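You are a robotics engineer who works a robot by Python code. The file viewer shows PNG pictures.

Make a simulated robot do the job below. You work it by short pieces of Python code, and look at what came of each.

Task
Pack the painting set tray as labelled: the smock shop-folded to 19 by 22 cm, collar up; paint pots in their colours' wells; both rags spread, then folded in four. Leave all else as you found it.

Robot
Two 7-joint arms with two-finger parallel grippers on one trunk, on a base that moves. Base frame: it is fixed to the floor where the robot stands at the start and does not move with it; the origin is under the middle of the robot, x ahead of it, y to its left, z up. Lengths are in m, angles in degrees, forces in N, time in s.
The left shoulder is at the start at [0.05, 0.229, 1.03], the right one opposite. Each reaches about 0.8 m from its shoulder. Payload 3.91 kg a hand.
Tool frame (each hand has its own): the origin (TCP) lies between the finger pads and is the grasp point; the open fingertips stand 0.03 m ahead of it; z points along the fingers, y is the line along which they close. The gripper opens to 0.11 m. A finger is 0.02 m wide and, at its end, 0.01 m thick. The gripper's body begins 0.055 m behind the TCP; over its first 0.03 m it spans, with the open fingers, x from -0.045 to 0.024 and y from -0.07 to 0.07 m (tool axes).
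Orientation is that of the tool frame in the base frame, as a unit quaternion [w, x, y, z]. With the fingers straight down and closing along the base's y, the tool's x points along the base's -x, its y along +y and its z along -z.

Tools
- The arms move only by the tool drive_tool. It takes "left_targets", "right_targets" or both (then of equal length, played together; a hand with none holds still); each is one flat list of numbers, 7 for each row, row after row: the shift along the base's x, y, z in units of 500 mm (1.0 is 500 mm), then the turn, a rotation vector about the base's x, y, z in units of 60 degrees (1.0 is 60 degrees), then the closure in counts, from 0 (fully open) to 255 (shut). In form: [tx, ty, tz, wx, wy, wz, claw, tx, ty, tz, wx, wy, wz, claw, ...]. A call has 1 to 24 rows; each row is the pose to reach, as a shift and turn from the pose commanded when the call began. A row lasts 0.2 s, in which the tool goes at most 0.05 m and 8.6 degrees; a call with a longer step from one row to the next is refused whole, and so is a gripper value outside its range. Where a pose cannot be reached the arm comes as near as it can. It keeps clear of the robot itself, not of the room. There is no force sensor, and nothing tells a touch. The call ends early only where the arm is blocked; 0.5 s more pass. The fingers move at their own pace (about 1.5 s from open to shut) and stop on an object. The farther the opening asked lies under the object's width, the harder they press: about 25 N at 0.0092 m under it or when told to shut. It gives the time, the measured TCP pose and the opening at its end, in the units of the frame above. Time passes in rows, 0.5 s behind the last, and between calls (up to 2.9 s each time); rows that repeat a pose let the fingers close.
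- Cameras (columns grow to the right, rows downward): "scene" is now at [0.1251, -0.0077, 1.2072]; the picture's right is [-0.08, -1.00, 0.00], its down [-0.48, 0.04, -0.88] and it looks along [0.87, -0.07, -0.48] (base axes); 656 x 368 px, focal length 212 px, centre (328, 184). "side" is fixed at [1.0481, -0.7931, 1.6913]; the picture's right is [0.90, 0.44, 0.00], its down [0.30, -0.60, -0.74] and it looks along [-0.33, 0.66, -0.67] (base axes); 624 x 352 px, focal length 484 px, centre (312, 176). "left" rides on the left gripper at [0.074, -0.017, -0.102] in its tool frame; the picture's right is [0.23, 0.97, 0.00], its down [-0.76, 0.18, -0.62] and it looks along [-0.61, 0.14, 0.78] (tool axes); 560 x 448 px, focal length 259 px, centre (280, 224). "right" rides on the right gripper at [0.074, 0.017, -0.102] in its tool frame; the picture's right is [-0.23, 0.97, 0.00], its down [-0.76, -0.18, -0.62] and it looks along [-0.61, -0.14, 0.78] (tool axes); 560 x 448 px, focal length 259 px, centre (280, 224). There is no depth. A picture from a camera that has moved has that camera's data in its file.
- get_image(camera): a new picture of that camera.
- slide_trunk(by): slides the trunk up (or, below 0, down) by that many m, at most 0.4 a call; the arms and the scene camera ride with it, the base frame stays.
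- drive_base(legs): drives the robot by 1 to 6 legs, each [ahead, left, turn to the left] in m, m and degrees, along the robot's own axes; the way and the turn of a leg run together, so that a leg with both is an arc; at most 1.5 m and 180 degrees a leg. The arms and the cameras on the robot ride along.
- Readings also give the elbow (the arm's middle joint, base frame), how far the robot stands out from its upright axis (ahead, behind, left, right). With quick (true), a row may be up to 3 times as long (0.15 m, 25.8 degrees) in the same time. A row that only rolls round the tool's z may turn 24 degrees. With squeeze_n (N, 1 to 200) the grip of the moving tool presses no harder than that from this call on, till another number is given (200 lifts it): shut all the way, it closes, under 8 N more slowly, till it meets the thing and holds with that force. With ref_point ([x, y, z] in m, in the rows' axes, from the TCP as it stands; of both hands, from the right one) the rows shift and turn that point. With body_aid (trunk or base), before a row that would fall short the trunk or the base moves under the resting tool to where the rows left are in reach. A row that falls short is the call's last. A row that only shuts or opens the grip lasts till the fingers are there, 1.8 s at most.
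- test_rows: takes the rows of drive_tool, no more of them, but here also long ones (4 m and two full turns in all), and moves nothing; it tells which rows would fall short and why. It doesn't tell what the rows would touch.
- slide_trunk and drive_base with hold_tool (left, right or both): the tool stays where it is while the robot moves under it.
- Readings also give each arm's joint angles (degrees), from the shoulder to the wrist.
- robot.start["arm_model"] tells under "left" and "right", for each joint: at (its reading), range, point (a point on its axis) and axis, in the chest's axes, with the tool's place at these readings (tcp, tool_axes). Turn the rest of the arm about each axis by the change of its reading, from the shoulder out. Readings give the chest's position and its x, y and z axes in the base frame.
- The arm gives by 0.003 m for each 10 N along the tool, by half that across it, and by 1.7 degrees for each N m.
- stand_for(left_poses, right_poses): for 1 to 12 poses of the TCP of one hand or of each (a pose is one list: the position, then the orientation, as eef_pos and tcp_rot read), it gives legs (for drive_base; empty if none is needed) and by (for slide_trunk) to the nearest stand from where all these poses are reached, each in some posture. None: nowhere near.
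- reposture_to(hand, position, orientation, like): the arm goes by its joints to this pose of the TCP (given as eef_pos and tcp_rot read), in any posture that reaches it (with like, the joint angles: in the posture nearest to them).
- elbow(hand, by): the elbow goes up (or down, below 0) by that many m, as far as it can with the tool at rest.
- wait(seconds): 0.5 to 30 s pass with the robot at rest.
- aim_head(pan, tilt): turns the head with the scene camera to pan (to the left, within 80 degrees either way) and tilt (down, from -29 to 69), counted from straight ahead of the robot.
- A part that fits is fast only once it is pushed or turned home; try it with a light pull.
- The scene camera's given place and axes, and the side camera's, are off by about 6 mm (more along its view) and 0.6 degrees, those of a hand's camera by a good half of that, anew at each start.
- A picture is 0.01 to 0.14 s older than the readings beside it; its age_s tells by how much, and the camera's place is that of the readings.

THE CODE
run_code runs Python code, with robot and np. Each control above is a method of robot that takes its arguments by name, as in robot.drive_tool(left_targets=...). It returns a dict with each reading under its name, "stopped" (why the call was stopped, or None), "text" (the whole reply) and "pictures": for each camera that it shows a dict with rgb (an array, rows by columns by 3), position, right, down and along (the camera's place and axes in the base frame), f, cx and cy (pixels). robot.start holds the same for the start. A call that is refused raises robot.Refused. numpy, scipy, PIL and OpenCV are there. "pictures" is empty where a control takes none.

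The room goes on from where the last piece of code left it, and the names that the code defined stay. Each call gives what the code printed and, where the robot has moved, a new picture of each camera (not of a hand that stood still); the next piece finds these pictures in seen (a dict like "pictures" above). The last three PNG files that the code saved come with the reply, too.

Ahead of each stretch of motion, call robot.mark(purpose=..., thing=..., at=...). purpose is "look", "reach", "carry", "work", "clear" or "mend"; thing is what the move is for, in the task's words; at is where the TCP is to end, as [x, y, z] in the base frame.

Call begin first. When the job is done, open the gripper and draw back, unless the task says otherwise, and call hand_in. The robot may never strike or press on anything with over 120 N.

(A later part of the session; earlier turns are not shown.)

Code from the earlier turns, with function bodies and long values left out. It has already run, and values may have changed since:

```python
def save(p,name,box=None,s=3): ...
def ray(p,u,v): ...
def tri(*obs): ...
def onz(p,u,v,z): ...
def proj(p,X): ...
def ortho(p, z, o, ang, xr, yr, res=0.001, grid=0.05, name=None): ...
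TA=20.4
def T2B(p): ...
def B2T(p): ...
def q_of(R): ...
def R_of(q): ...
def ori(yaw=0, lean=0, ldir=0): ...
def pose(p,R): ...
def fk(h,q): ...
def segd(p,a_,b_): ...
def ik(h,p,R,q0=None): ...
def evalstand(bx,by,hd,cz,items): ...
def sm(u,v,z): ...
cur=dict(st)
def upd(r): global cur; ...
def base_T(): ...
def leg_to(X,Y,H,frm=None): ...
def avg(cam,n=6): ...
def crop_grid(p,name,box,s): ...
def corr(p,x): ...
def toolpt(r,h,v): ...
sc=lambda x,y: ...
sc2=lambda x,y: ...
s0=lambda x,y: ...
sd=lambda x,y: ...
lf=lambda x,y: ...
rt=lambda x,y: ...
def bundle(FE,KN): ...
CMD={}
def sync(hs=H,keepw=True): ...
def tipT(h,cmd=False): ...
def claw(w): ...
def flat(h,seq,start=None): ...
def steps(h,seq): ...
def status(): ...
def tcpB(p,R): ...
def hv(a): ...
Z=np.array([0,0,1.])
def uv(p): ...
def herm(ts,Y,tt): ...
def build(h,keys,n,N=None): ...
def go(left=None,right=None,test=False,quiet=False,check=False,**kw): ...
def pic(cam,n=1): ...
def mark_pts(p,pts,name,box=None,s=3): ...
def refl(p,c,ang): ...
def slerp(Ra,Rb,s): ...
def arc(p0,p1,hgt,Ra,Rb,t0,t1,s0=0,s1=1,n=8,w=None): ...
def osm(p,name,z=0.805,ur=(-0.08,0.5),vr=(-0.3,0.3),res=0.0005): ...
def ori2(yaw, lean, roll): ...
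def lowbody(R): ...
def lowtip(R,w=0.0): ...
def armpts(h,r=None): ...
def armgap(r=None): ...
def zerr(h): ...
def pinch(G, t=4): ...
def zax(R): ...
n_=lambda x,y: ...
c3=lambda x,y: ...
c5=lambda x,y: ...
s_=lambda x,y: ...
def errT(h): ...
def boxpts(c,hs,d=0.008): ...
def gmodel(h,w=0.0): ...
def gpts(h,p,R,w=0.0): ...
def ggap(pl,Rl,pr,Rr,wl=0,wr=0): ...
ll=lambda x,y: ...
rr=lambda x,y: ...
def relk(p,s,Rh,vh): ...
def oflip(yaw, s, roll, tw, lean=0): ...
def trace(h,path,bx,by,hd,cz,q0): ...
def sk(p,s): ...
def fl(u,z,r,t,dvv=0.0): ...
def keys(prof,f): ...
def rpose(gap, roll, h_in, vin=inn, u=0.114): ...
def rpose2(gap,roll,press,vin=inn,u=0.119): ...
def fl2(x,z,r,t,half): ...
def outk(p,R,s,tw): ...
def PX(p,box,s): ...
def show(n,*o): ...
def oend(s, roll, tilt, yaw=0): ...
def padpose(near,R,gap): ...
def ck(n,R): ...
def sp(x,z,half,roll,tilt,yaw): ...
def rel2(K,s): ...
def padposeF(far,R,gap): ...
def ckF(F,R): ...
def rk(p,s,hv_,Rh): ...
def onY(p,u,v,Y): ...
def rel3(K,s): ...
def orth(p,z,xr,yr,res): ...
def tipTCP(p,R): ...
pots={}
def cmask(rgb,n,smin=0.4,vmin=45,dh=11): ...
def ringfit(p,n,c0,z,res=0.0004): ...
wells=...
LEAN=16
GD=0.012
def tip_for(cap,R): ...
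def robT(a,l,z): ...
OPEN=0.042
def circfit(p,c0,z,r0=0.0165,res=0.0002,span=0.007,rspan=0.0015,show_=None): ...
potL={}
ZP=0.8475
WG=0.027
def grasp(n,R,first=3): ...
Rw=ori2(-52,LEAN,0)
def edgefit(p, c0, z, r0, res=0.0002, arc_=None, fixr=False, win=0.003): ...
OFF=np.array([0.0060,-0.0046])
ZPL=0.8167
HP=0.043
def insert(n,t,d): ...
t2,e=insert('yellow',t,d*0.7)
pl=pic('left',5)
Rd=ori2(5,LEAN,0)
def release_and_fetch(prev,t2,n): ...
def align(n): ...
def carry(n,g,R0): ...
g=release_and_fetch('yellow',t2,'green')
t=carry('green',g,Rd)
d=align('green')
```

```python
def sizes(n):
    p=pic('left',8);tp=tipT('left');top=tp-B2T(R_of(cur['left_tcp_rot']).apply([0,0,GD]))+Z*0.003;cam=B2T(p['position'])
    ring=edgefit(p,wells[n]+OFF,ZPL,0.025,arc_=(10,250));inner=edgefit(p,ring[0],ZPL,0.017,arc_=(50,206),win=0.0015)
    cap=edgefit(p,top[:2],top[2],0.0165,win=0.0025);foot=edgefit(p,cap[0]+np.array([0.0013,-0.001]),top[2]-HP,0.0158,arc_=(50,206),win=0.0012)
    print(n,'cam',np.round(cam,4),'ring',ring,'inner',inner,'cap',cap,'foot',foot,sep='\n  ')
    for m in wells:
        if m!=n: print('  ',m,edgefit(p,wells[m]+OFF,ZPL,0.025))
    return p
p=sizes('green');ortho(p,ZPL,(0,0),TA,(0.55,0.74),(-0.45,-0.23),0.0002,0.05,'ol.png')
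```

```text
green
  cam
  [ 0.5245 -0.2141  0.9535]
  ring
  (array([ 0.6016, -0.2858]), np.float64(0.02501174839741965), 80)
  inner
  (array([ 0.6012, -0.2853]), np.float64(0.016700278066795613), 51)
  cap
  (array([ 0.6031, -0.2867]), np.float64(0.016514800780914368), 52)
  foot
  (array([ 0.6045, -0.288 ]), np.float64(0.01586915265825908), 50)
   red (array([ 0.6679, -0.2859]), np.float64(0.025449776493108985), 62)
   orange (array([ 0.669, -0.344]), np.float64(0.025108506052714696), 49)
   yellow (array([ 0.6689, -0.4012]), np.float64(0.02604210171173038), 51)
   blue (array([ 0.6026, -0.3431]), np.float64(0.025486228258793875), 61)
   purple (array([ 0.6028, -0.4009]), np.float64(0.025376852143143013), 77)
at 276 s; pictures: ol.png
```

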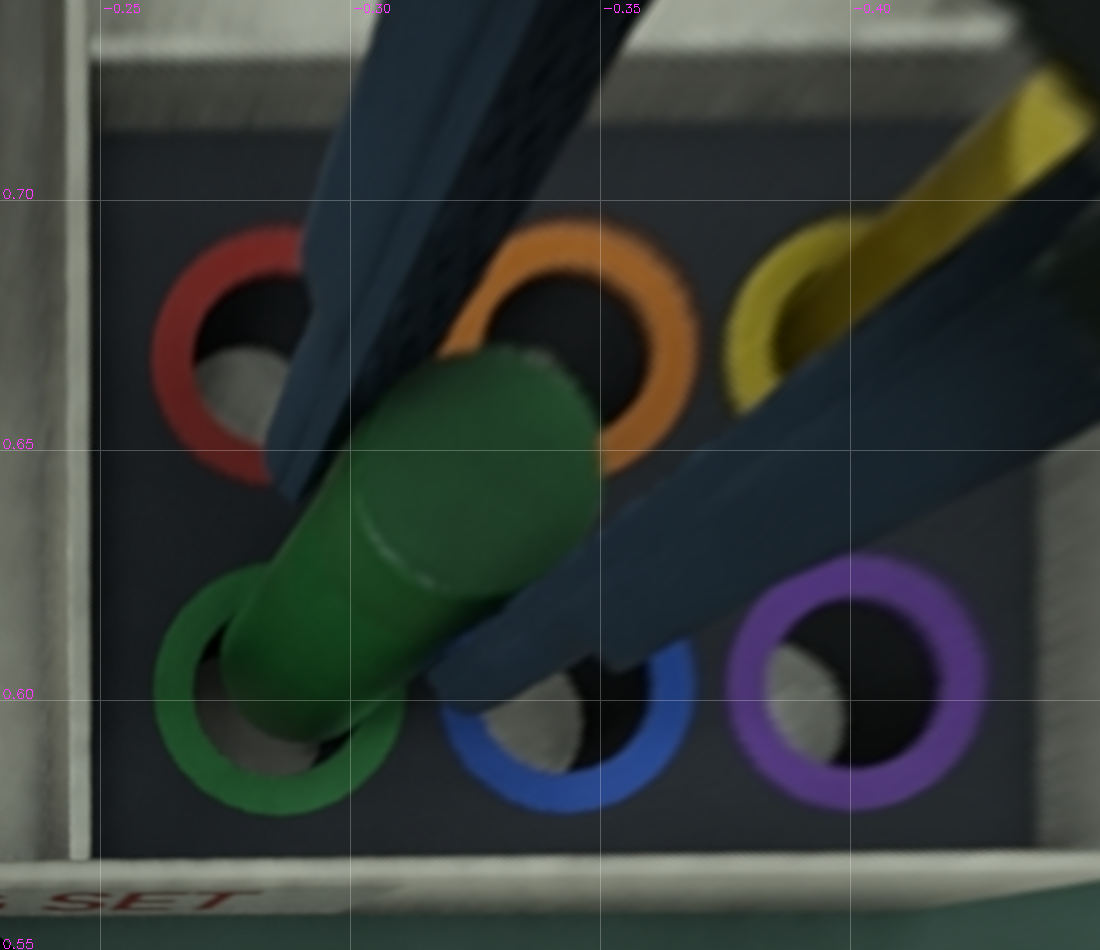

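```python
def insert(n,t,d):
    t2=t+np.array([d[0],d[1],0.0005])
    go([(2,t2+Z*0.016,Rw,WG),(5,t2,Rw,WG)] if np.linalg.norm(d)>0.001 else [(1,t2+Z*0.0135,Rw,WG),(4,t2,Rw,WG)],quiet=True);e=errT('left');print(n,'inserted err',np.round(e,4),'w',cur['left_grip_width'])
    p=pic('left',3);save(p,'ins.png',(220,90,350,230),4);return t2,e
t2,e=insert('green',t,d*0.95)
assert e[2]<0.005
g=release_and_fetch('green',t2,'red')
assert 0.030<cur['left_grip_width']<0.035
t=carry('red',g,Rd);d=align('red')
```

```text
green inserted err [-0.0003 -0.0002  0.0006] w 0.0323
red w 0.0323 err [ 0.0004 -0.0001  0.0012]
red ring [ 0.6678 -0.285 ] 80 top [ 0.669  -0.2854  0.865 ] cap+ [ 0.6688 -0.2854] 76 foot [ 0.6693 -0.286 ] 44 ring-foot [-0.0015  0.0011]
at 291 s; pictures: scene, left, side, ins.png, left.png
```

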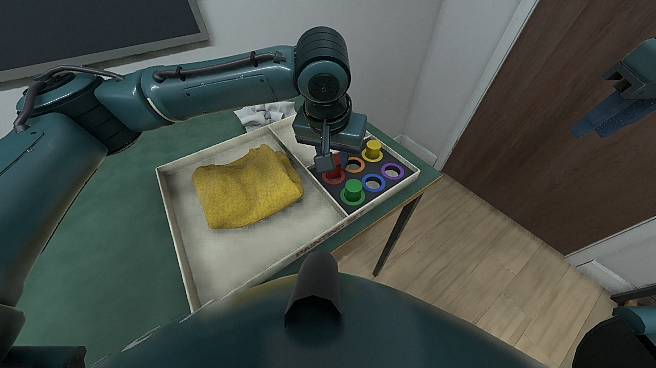

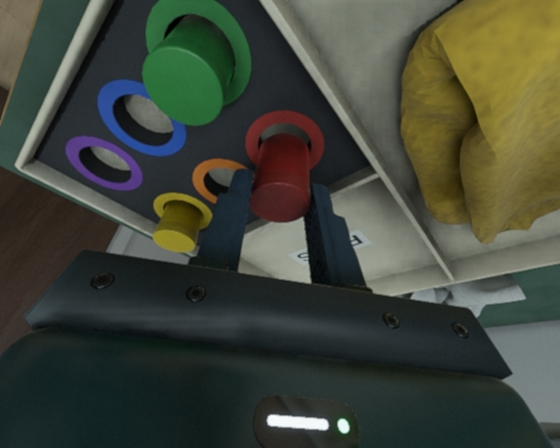

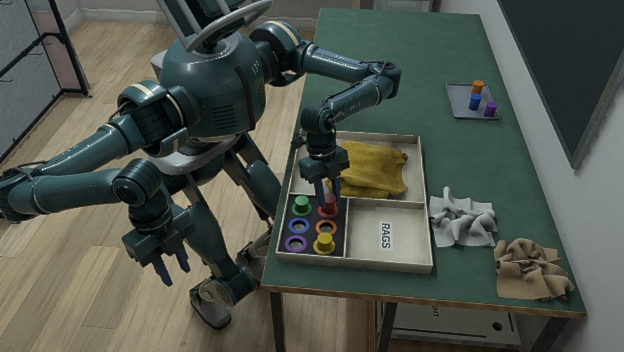

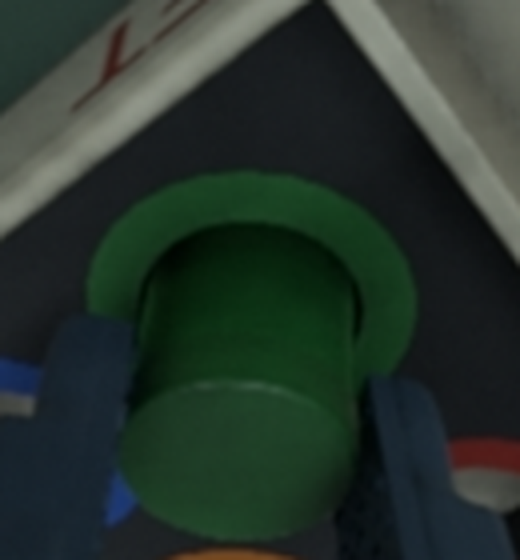

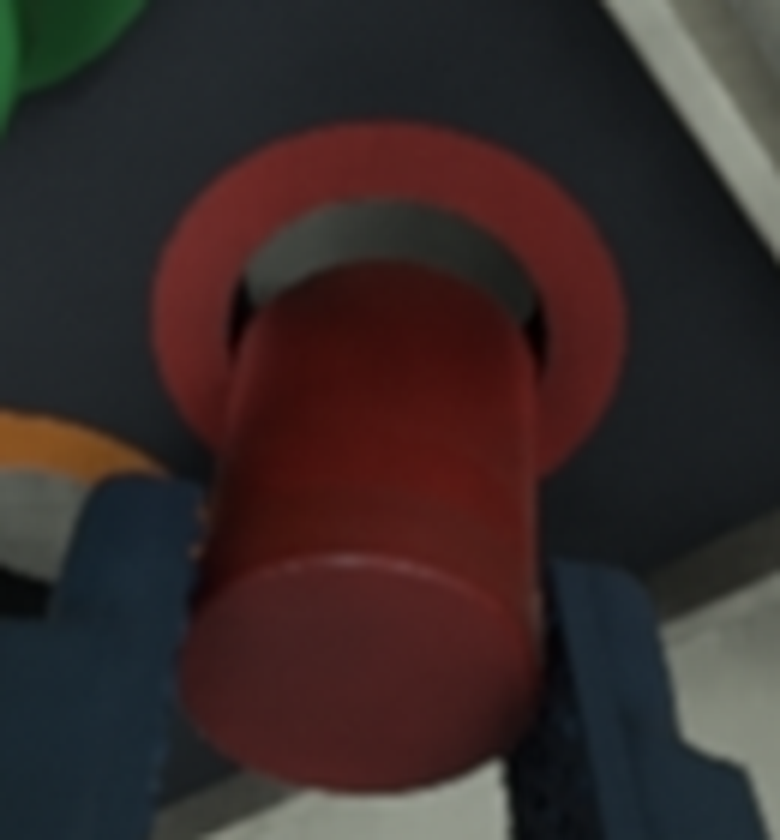

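```python
t2,e=insert('red',t,d*0.95)
assert e[2]<0.005
OFF=np.array([0.0050,-0.0040])
g=release_and_fetch('red',t2,'blue')
assert 0.030<cur['left_grip_width']<0.035
t=carry('blue',g,Rd);d=align('blue')
```

```text
red inserted err [-0.0002 -0.0003  0.0009] w 0.0323
blue w 0.0323 err [ 0.0002 -0.0002  0.001 ]
blue ring [ 0.6025 -0.3431] 80 top [ 0.6024 -0.342   0.8649] cap+ [ 0.6034 -0.3434] 63 foot [ 0.6041 -0.3441] 44 ring-foot [-0.0016  0.001 ]
at 307 s; pictures: scene, left, side, ins.png, left.png
```

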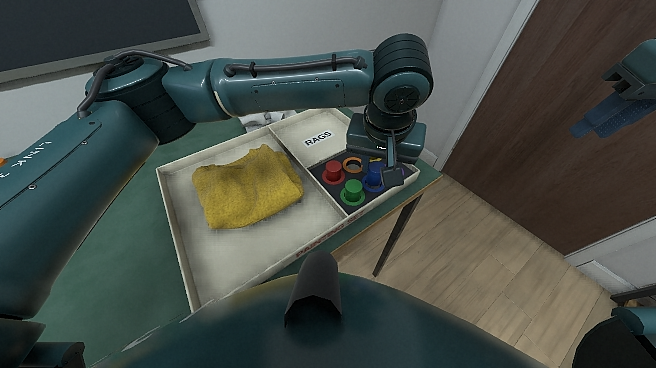

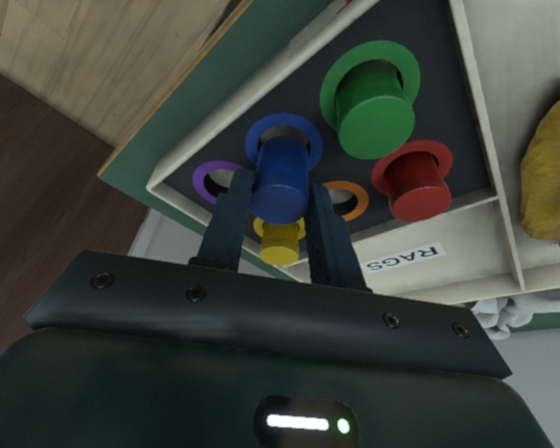

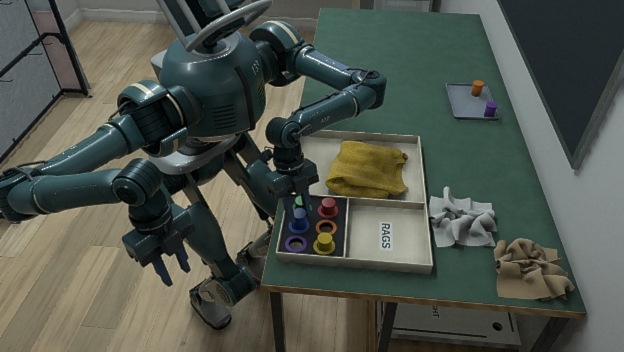

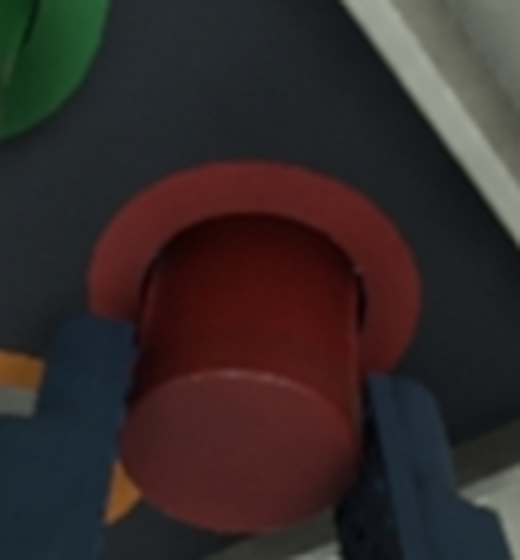

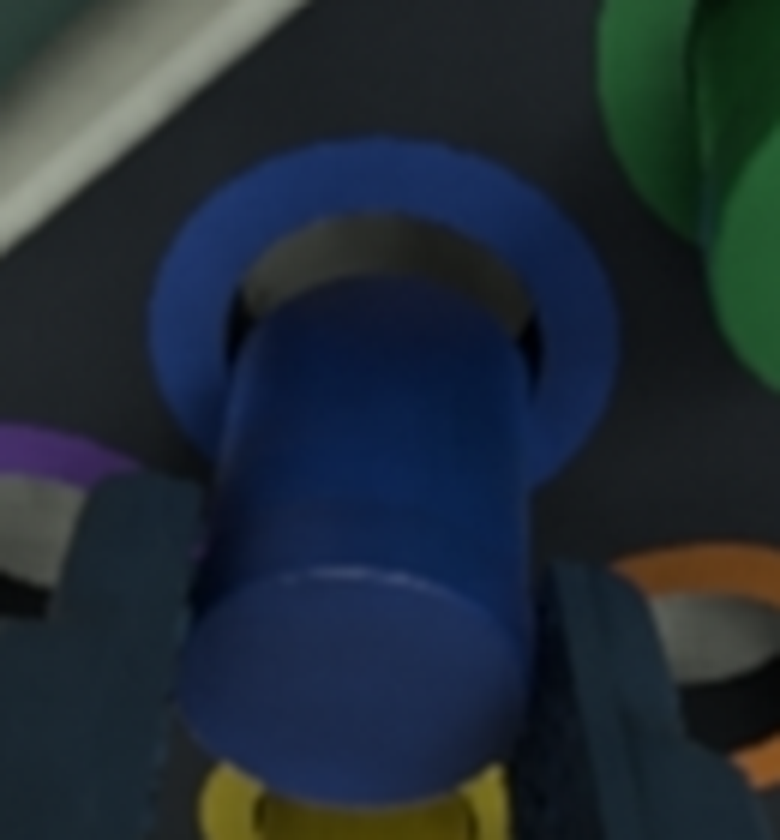

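```python
t2,e=insert('blue',t,d*0.95)
assert e[2]<0.005
OFF=np.array([0.0045,-0.0038])
g=release_and_fetch('blue',t2,'orange')
assert 0.030<cur['left_grip_width']<0.035
t=carry('orange',g,Rd);d=align('orange')
```

```text
blue inserted err [-0.      0.0003  0.0012] w 0.0323
orange w 0.0323 err [0.0003 0.0003 0.0008]
orange ring [ 0.6685 -0.342 ] 80 top [ 0.6672 -0.3411  0.8655] cap+ [ 0.6689 -0.3396] 35 foot [ 0.6676 -0.3395] 21 ring-foot [ 0.0009 -0.0026]
at 324 s; pictures: scene, left, side, ins.png, left.png
```

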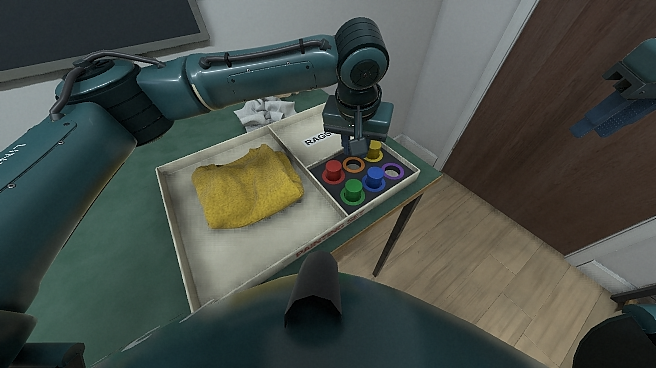

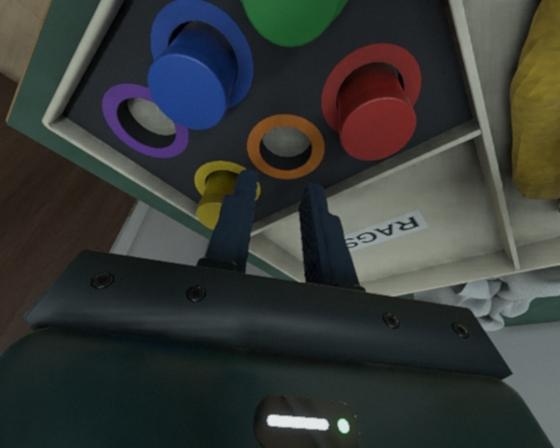

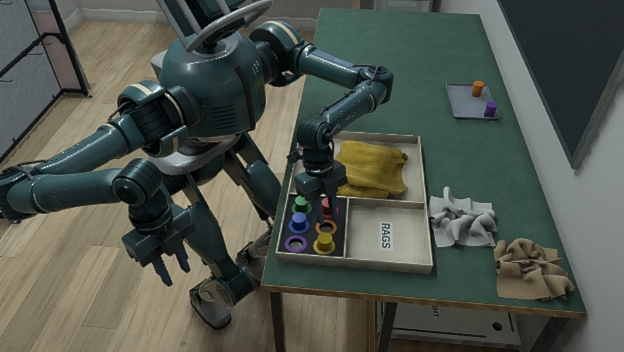

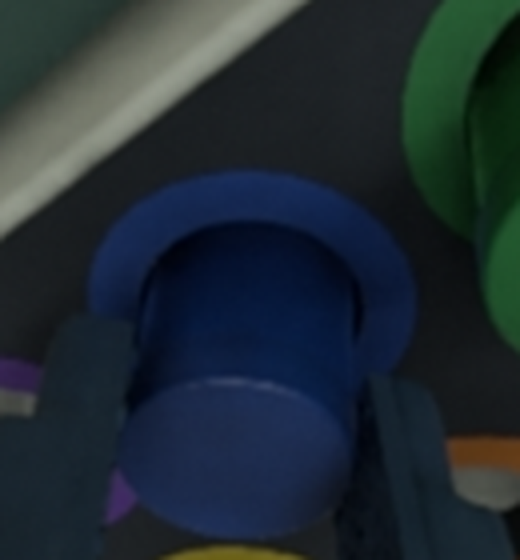

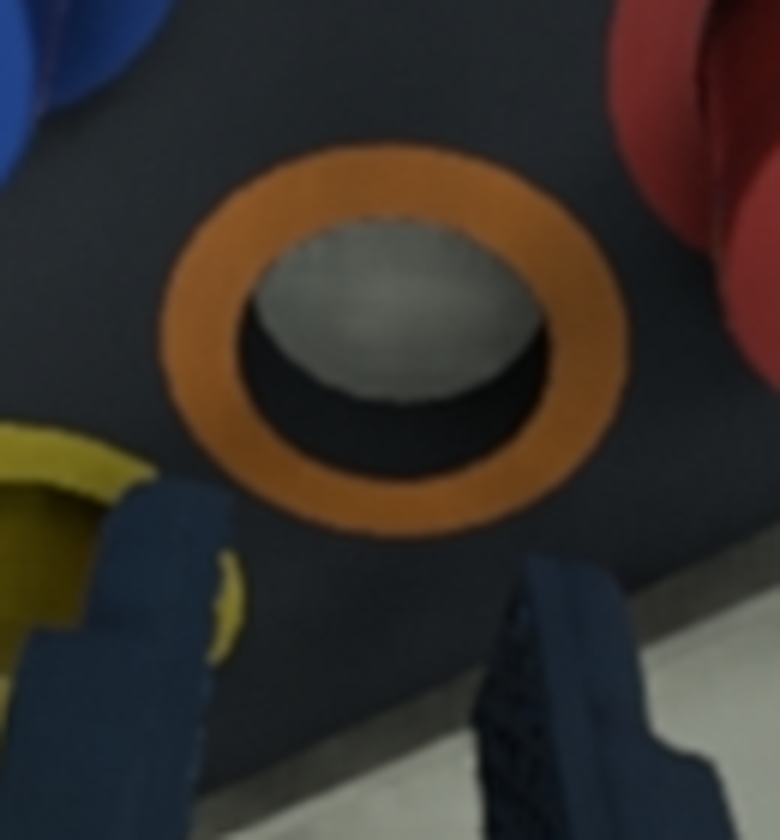

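```python
status()
pd=pic('side',12);save(pd,'side.png',(435,70,510,130),12)
for n in ('orange','purple'):
    print(n,proj(pd,T2B(pots[n]))-np.array([435,70]),(proj(pd,T2B(pots[n]))-np.array([435,70])+0.5)*12)
print(cur['text'][:1500])
```

```text
left tip [ 0.6692 -0.3438  0.851 ] err [-0.0006  0.0002  0.001 ] 0.2 w 0.0267 [90.3, 8.3, -83.6, 92.8, 75.9, -90.2, 66.8] elb z 1.029
right tip [ 0.4056 -0.6038  0.9498] err [-0.0001 -0.0001 -0.0002] 0.1 w 0.0297 [125.2, 82.2, -101.7, 107.9, -82.7, 101.7, -153.8] elb z 1.0571
orange [43.0629 12.66  ] [522.7548 157.9194]
purple [56.4422 34.1775] [683.3063 416.1304]
clock: 324.4
left_eef_pos: [0.74, -0.0846, 0.8798]
left_tcp_rot: [0.134, 0.268, 0.953, -0.038]
left_grip_width: 0.0267
left_joint angles: [90.3, 8.3, -83.6, 92.8, 75.9, -90.2, 66.8]
left_elbow: [0.7228, 0.2401, 1.029]
right_eef_pos: [0.5856, -0.4233, 0.9793]
right_tcp_rot: [0.086, 0.126, 0.988, -0.011]
right_grip_width: 0.0297
right_joint angles: [125.2, 82.2, -101.7, 107.9, -82.7, 101.7, -153.8]
right_elbow: [0.2769, -0.458, 1.0571]
left joints allow a turn about the tool's z of: [240.0, -120.0]
trunk travel left (down, up): [-0.246, 0.257]
robot x, y, heading: [0.3087, 0.0823, -14.5]
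stands out: [0.49, 0.3, 0.3, 0.59]
chest position: [0.3107, 0.0836, 1.0251]
chest axes: [[0.9684, -0.2495, 0.0], [0.2495, 0.9684, 0.0], [0.0, 0.0, 1.0]]
head pan, tilt: [0.1, 49.9]
at 324 s; pictures: side.png
```

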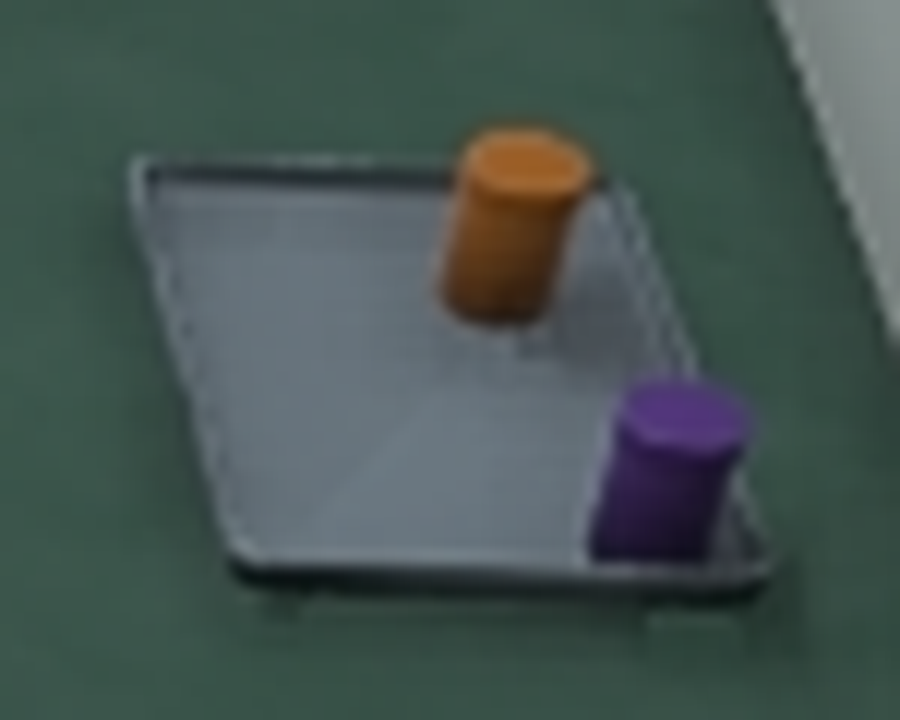

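```python
t3=tipT('left',1);n='orange'
g=tip_for((*(potL[n]+np.array([0.0,-0.004])),ZP),Rd);d=g-t3;d[2]=0;za=B2T(Rd.apply([0,0,1]))
robot.mark(purpose='mend',thing='orange paint pot',at=tcpB(g,Rd))
go([(3,t3+Z*0.05+d*0.04,slerp(Rw,Rd,0.08),0.034),(9,t3+Z*0.07+d*0.5,slerp(Rw,Rd,0.55),0.046),(16,g-za*0.055-d*0.02,Rd,0.046),(18,g-za*0.036,Rd,0.046)],check=True)
pl=pic('left',6);save(pl,'left.png',(130,60,400,290),4)
for m in ('orange','purple'):
    cc,r=circfit(pl,potL[m],ZP);print(m,cc,r,cc-potL[m],edgefit(pl,cc,ZP,0.0165,win=0.002))
```

```text
rows 28
left tip [1.104  0.3176 0.8682] err [ 0.0002 -0.0001  0.0007] 0.4 w 0.0457 [90.3, 73.3, -75.2, 42.4, 76.3, -84.4, 7.8] elb z 1.0311
right tip [ 0.4057 -0.6039  0.9498] err [-0.     -0.0001 -0.0002] 0.1 w 0.0297 [126.5, 82.2, -103.2, 107.9, -82.5, 101.4, -153.9] elb z 1.0581
orange [1.1105 0.3206] 0.016290936395096073 [ 0.0001 -0.0015] (array([1.1105, 0.3206]), np.float64(0.016237481261965024), 84)
purple [1.1314 0.2039] 0.01636565125142615 [-0.0006  0.0038] (array([1.1314, 0.2039]), np.float64(0.016315001701879977), 77)
at 331 s; pictures: scene, left, side, left.png
```

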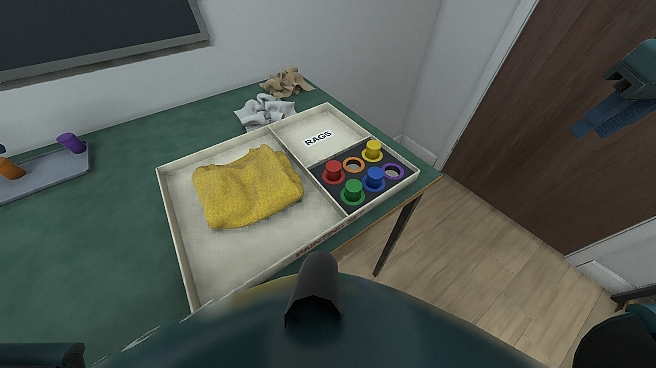

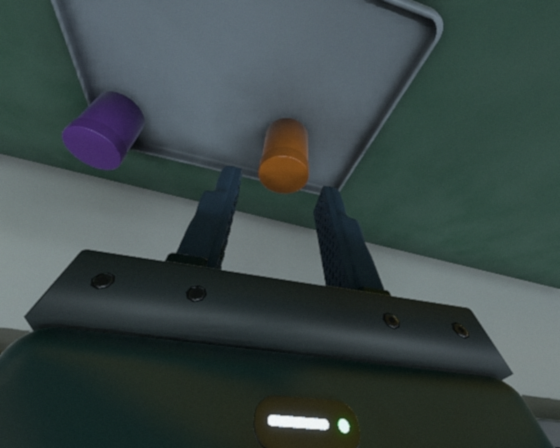

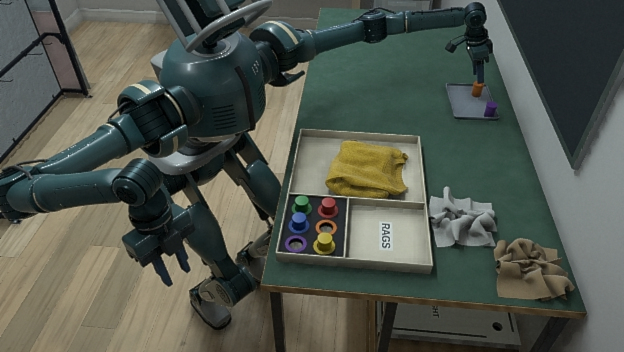

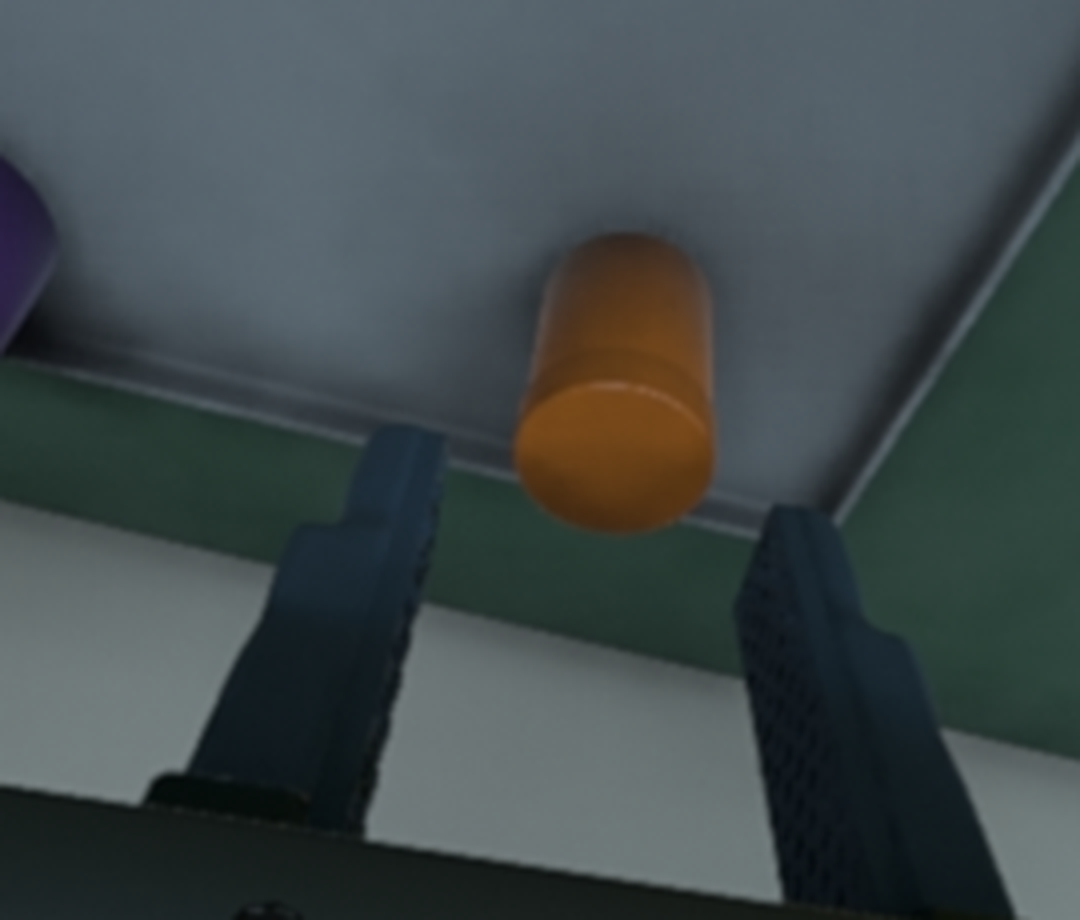

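```python
potL['orange']=np.array([1.1115,0.3206]);potL['purple']=np.array([1.1320,0.2025]);WG=0.024
g=tip_for((*potL['orange'],ZP-0.001),Rd)
go([(4,g,Rd,0.044)],quiet=True)
def shut_lift(g):
    CMD['left'][2]=WG
    go([(3,g,Rd,WG)],quiet=True);w1=cur['left_grip_width']
    go([(3,g+Z*0.04,Rd,WG)],quiet=True);print('w',w1,cur['left_grip_width'])
    return 0.030<cur['left_grip_width']<0.035
def carry2(n,g):
    t=tip_for((*(wells[n]+OFF),ZP-0.001),Rw)
    robot.mark(purpose='carry',thing=n+' paint pot',at=tcpB(t,Rw))
    d=t-g;d[2]=0
    K=[(2,g+Z*0.072+d*0.05,slerp(Rd,Rw,0.1),WG),(8,g+Z*0.10+d*0.48,slerp(Rd,Rw,0.55),WG),(15,t+Z*0.078-d*0.04,slerp(Rd,Rw,0.97),WG),(17,t+Z*0.05,Rw,WG),(20,t+Z*0.017,Rw,WG)]
    go(K,check=True,quiet=True);return t
assert shut_lift(g)
t=carry2('orange',g);d=align('orange');print(cur['left_grip_width'])
```

```text
w 0.032 0.032
orange ring [ 0.6686 -0.3421] 80 top [ 0.6676 -0.3415  0.8649] cap+ [ 0.6681 -0.3423] 77 foot [ 0.6681 -0.3424] 43 ring-foot [0.0005 0.0002]
0.032
at 341 s; pictures: scene, left, side, left.png
```

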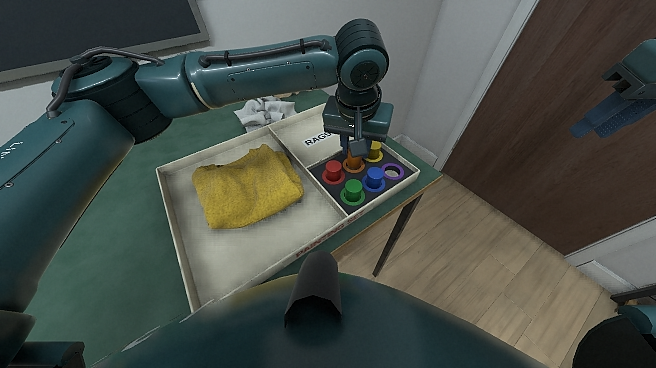

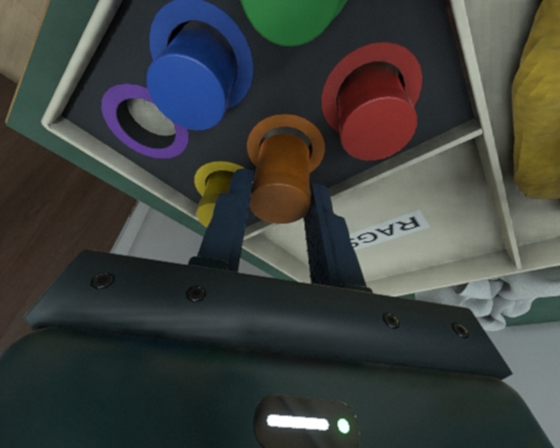

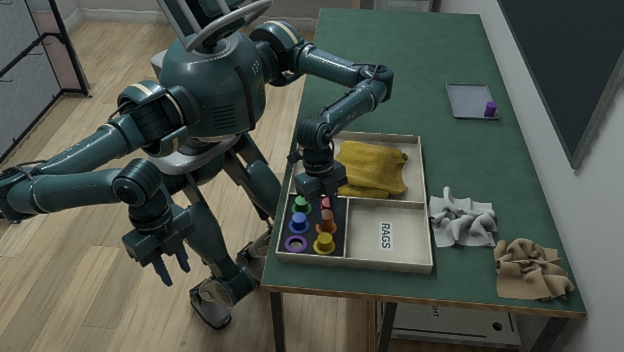

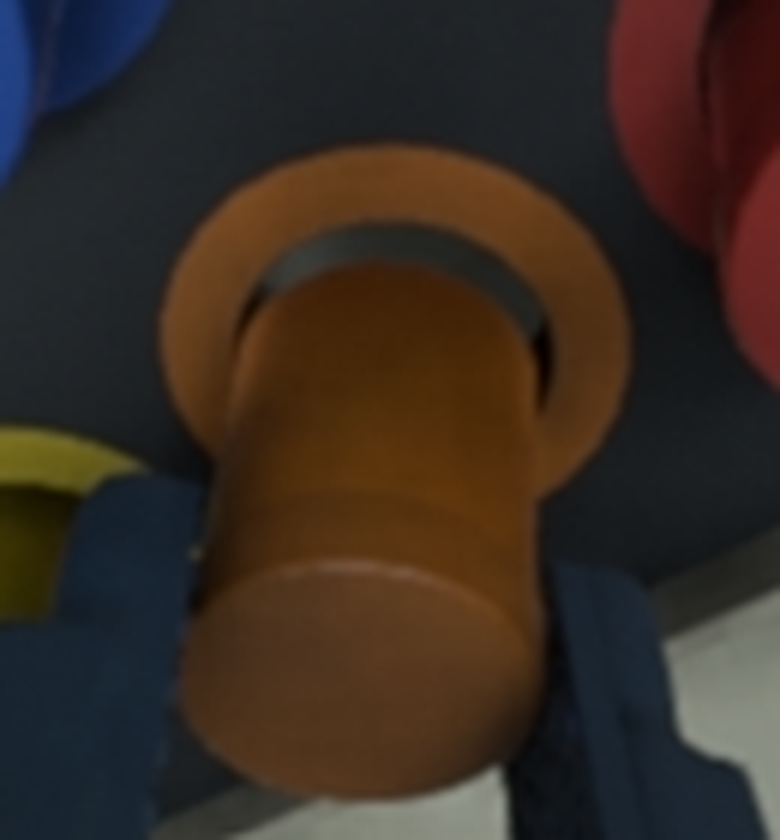

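```python
t2,e=insert('orange',t+Z*0.001,d*0.9)
assert e[2]<0.005
def release_and_reach(prev,t2,n):
    t3=t2+Z*max(0,errT('left')[2]-0.0005)
    robot.mark(purpose='clear',thing=prev+' paint pot',at=tcpB(t3+Z*0.05,Rw))
    g=tip_for((*potL[n],ZP-0.001),Rd);d=g-t3;d[2]=0;za=B2T(Rd.apply([0,0,1]))
    CMD['left'][2]=0.041
    go([(2,t3,Rw,0.041),(3,t3+Z*0.004,Rw,0.041),(5,t3+Z*0.045,Rw,0.041)],quiet=True)
    robot.mark(purpose='reach',thing=n+' paint pot',at=tcpB(g,Rd))
    go([(2,t3+Z*0.068+d*0.06,slerp(Rw,Rd,0.08),0.045),(8,t3+Z*0.085+d*0.5,slerp(Rw,Rd,0.55),0.045),(15,g-za*0.055-d*0.02,Rd,0.045),(17,g-za*0.022,Rd,0.045),(19,g,Rd,0.045)],check=True,quiet=True)
    return g
g=release_and_reach('orange',t2,'purple')
assert shut_lift(g)
t=carry2('purple',g);d=align('purple');print(cur['left_grip_width'])
```

```text
orange inserted err [-0.0002  0.0003  0.0007] w 0.032
w 0.032 0.032
purple ring [ 0.6036 -0.4002] 80 top [ 0.6023 -0.3983  0.8641] cap+ [ 0.6041 -0.4007] 72 foot [ 0.6044 -0.4011] 44 ring-foot [-0.0009  0.0009]
0.032
at 358 s; pictures: scene, left, side, ins.png, left.png
```

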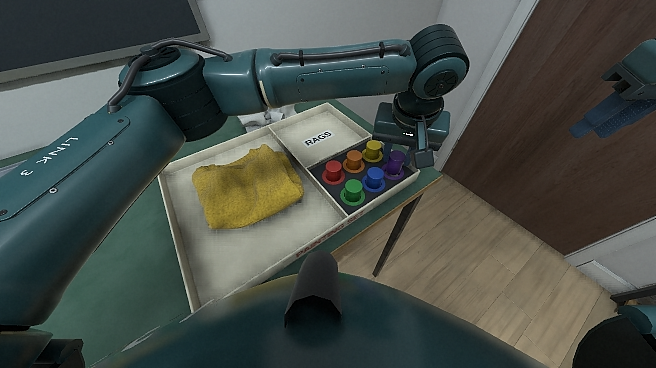

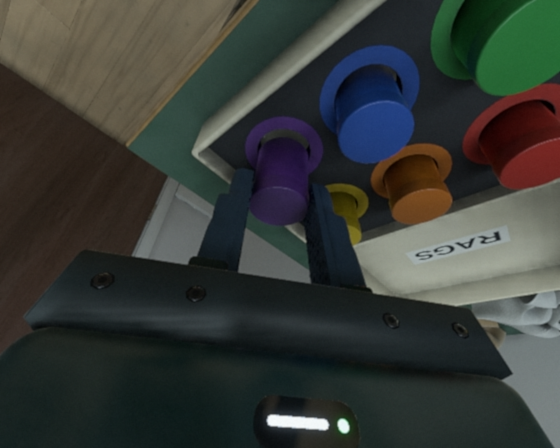

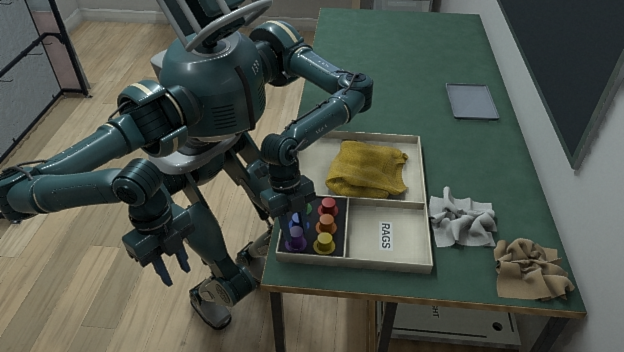

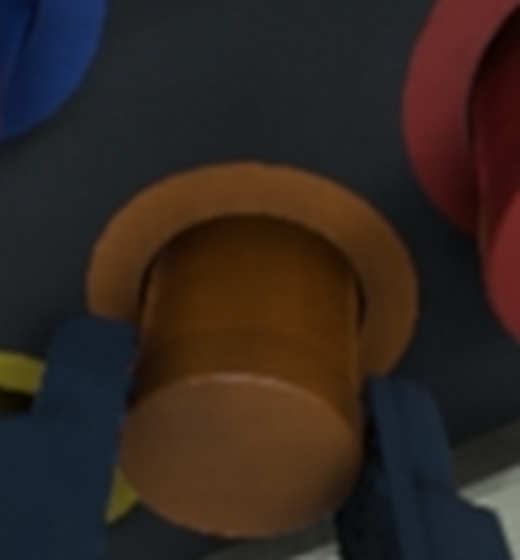

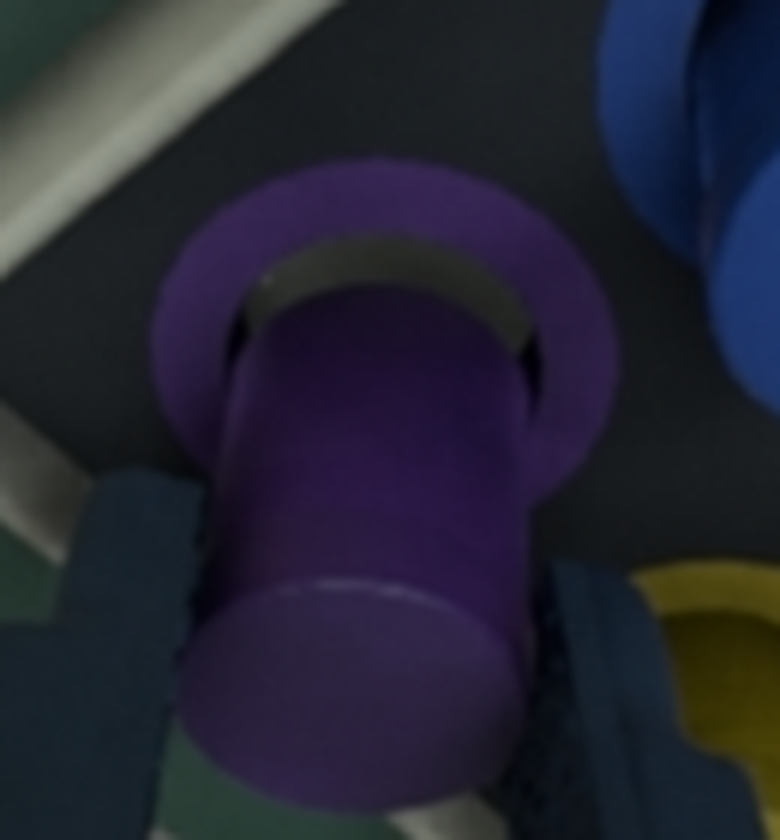

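```python
t2,e=insert('purple',t+Z*0.001,d*0.95)
assert e[2]<0.005
t3=t2+Z*max(0,errT('left')[2]-0.0005)
robot.mark(purpose='clear',thing='purple paint pot',at=tcpB(t3+Z*0.06,Rw))
CMD['left'][2]=0.040
go([(2,t3,Rw,0.040),(3,t3+Z*0.004,Rw,0.040),(6,t3+Z*0.06,Rw,0.040)],quiet=True)
pd=pic('side',14);save(pd,'side.png',(415,175,590,310),7)
ortho(pd,0.81,(0,0),TA,(0.86,1.26),(-0.54,-0.12),0.0004,0.05,'od.png')
```

```text
purple inserted err [-0.0004  0.0004  0.0009] w 0.032
at 361 s; pictures: scene, left, side, ins.png, side.png, od.png
```

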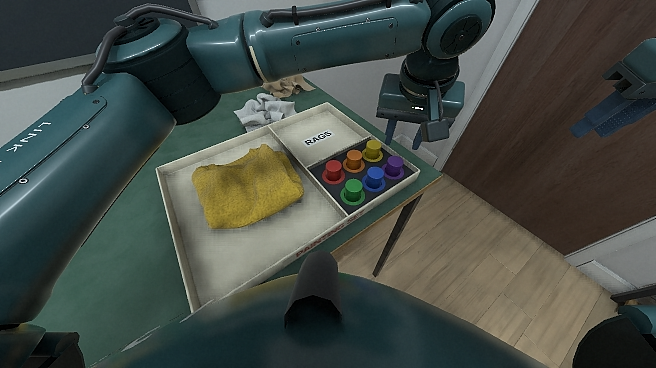

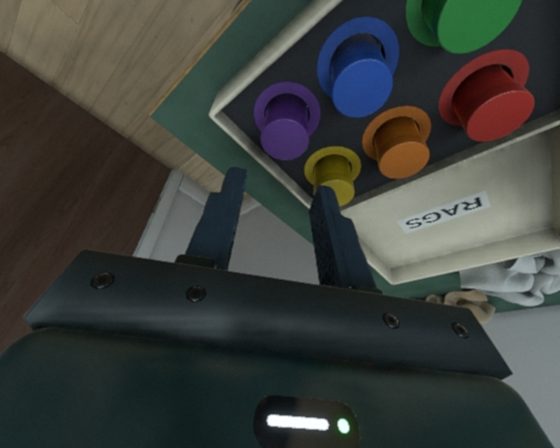

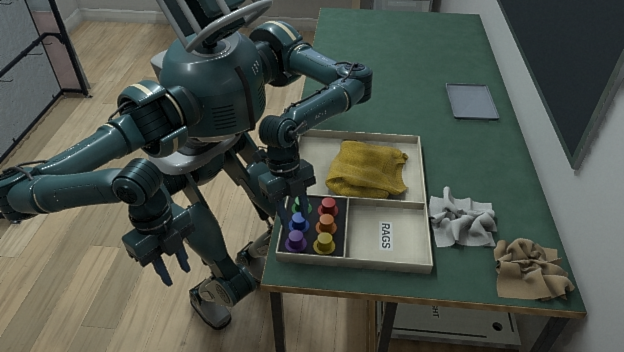

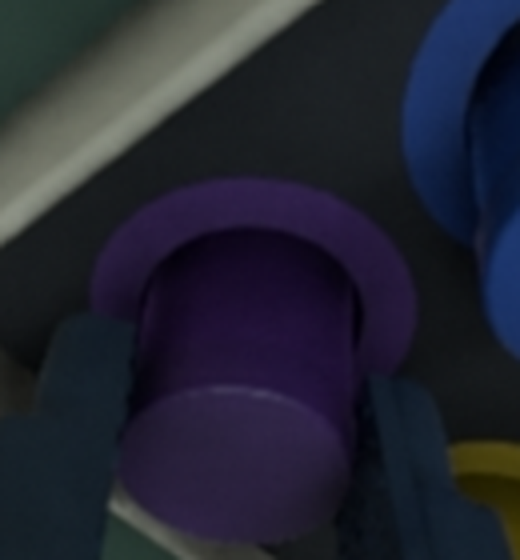

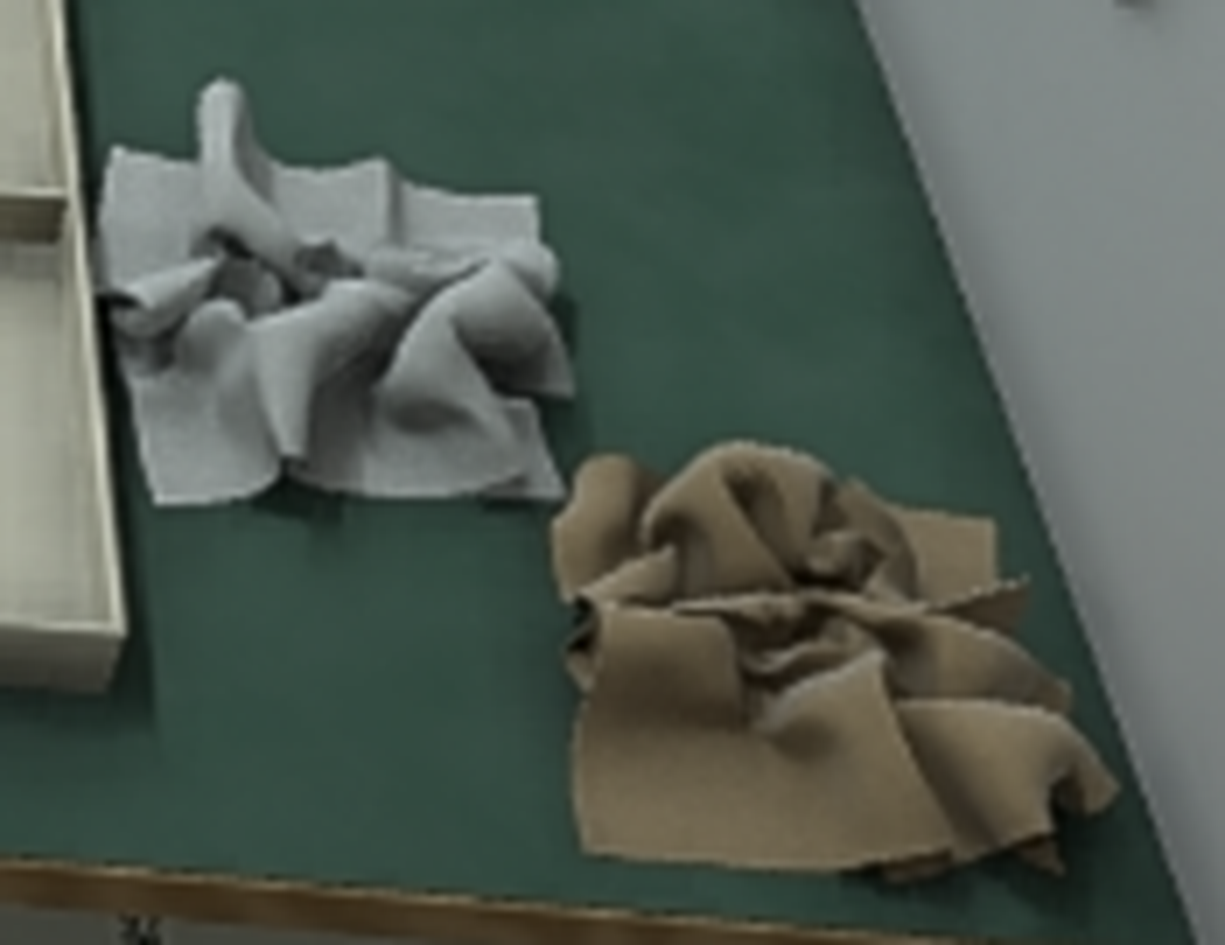

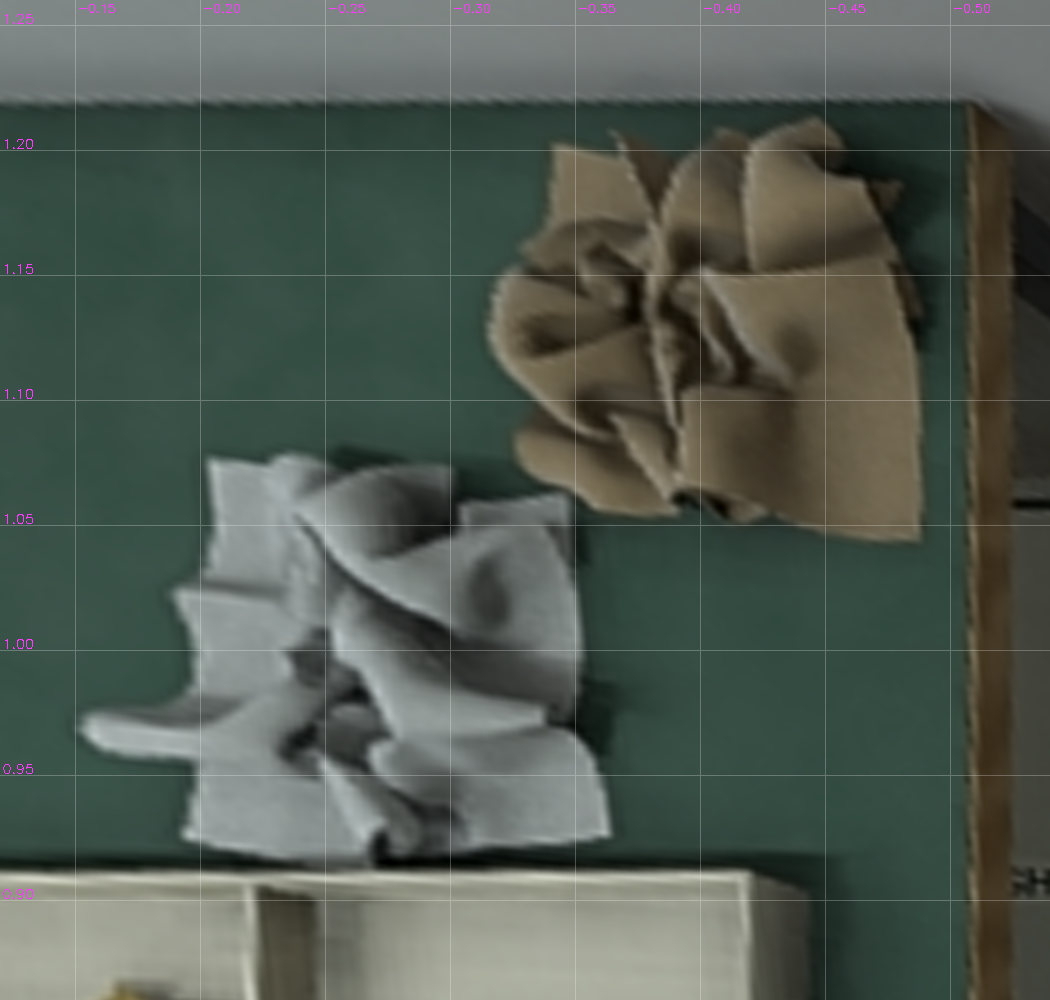

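```python
R0=ori2(0,0,0)
robot.mark(purpose='reach',thing='white rag',at=tcpB(np.array([0.94,-0.195,0.80]),R0))
r=upd(robot.drive_base(legs=[leg_to(0.345,-0.19,0)]));print(r['stopped']);sync();status();print(base_T())
ps=pic('scene',12);pd=pic('side',8)
save(ps,'scene.png',(290,70,450,150),7)
ortho(ps,0.802,(0,0),TA,(0.86,1.26),(-0.54,-0.12),0.0004,0.05,'os.png')
```

```text
None
left tip [ 0.7903 -0.3308  0.8953] err [0. 0. 0.] 0.0 w 0.04 [97.6, -7.0, -83.3, 79.5, 81.4, -91.6, 69.1] elb z 1.068
right tip [ 0.7444 -0.6114  0.95  ] err [0. 0. 0.] 0.0 w 0.0297 [123.5, 82.2, -99.9, 107.9, -82.8, 101.9, -153.8] elb z 1.0561
[ 0.3493 -0.1918  0.1   ]
at 363 s; pictures: scene, right, left, side, scene.png, os.png
```

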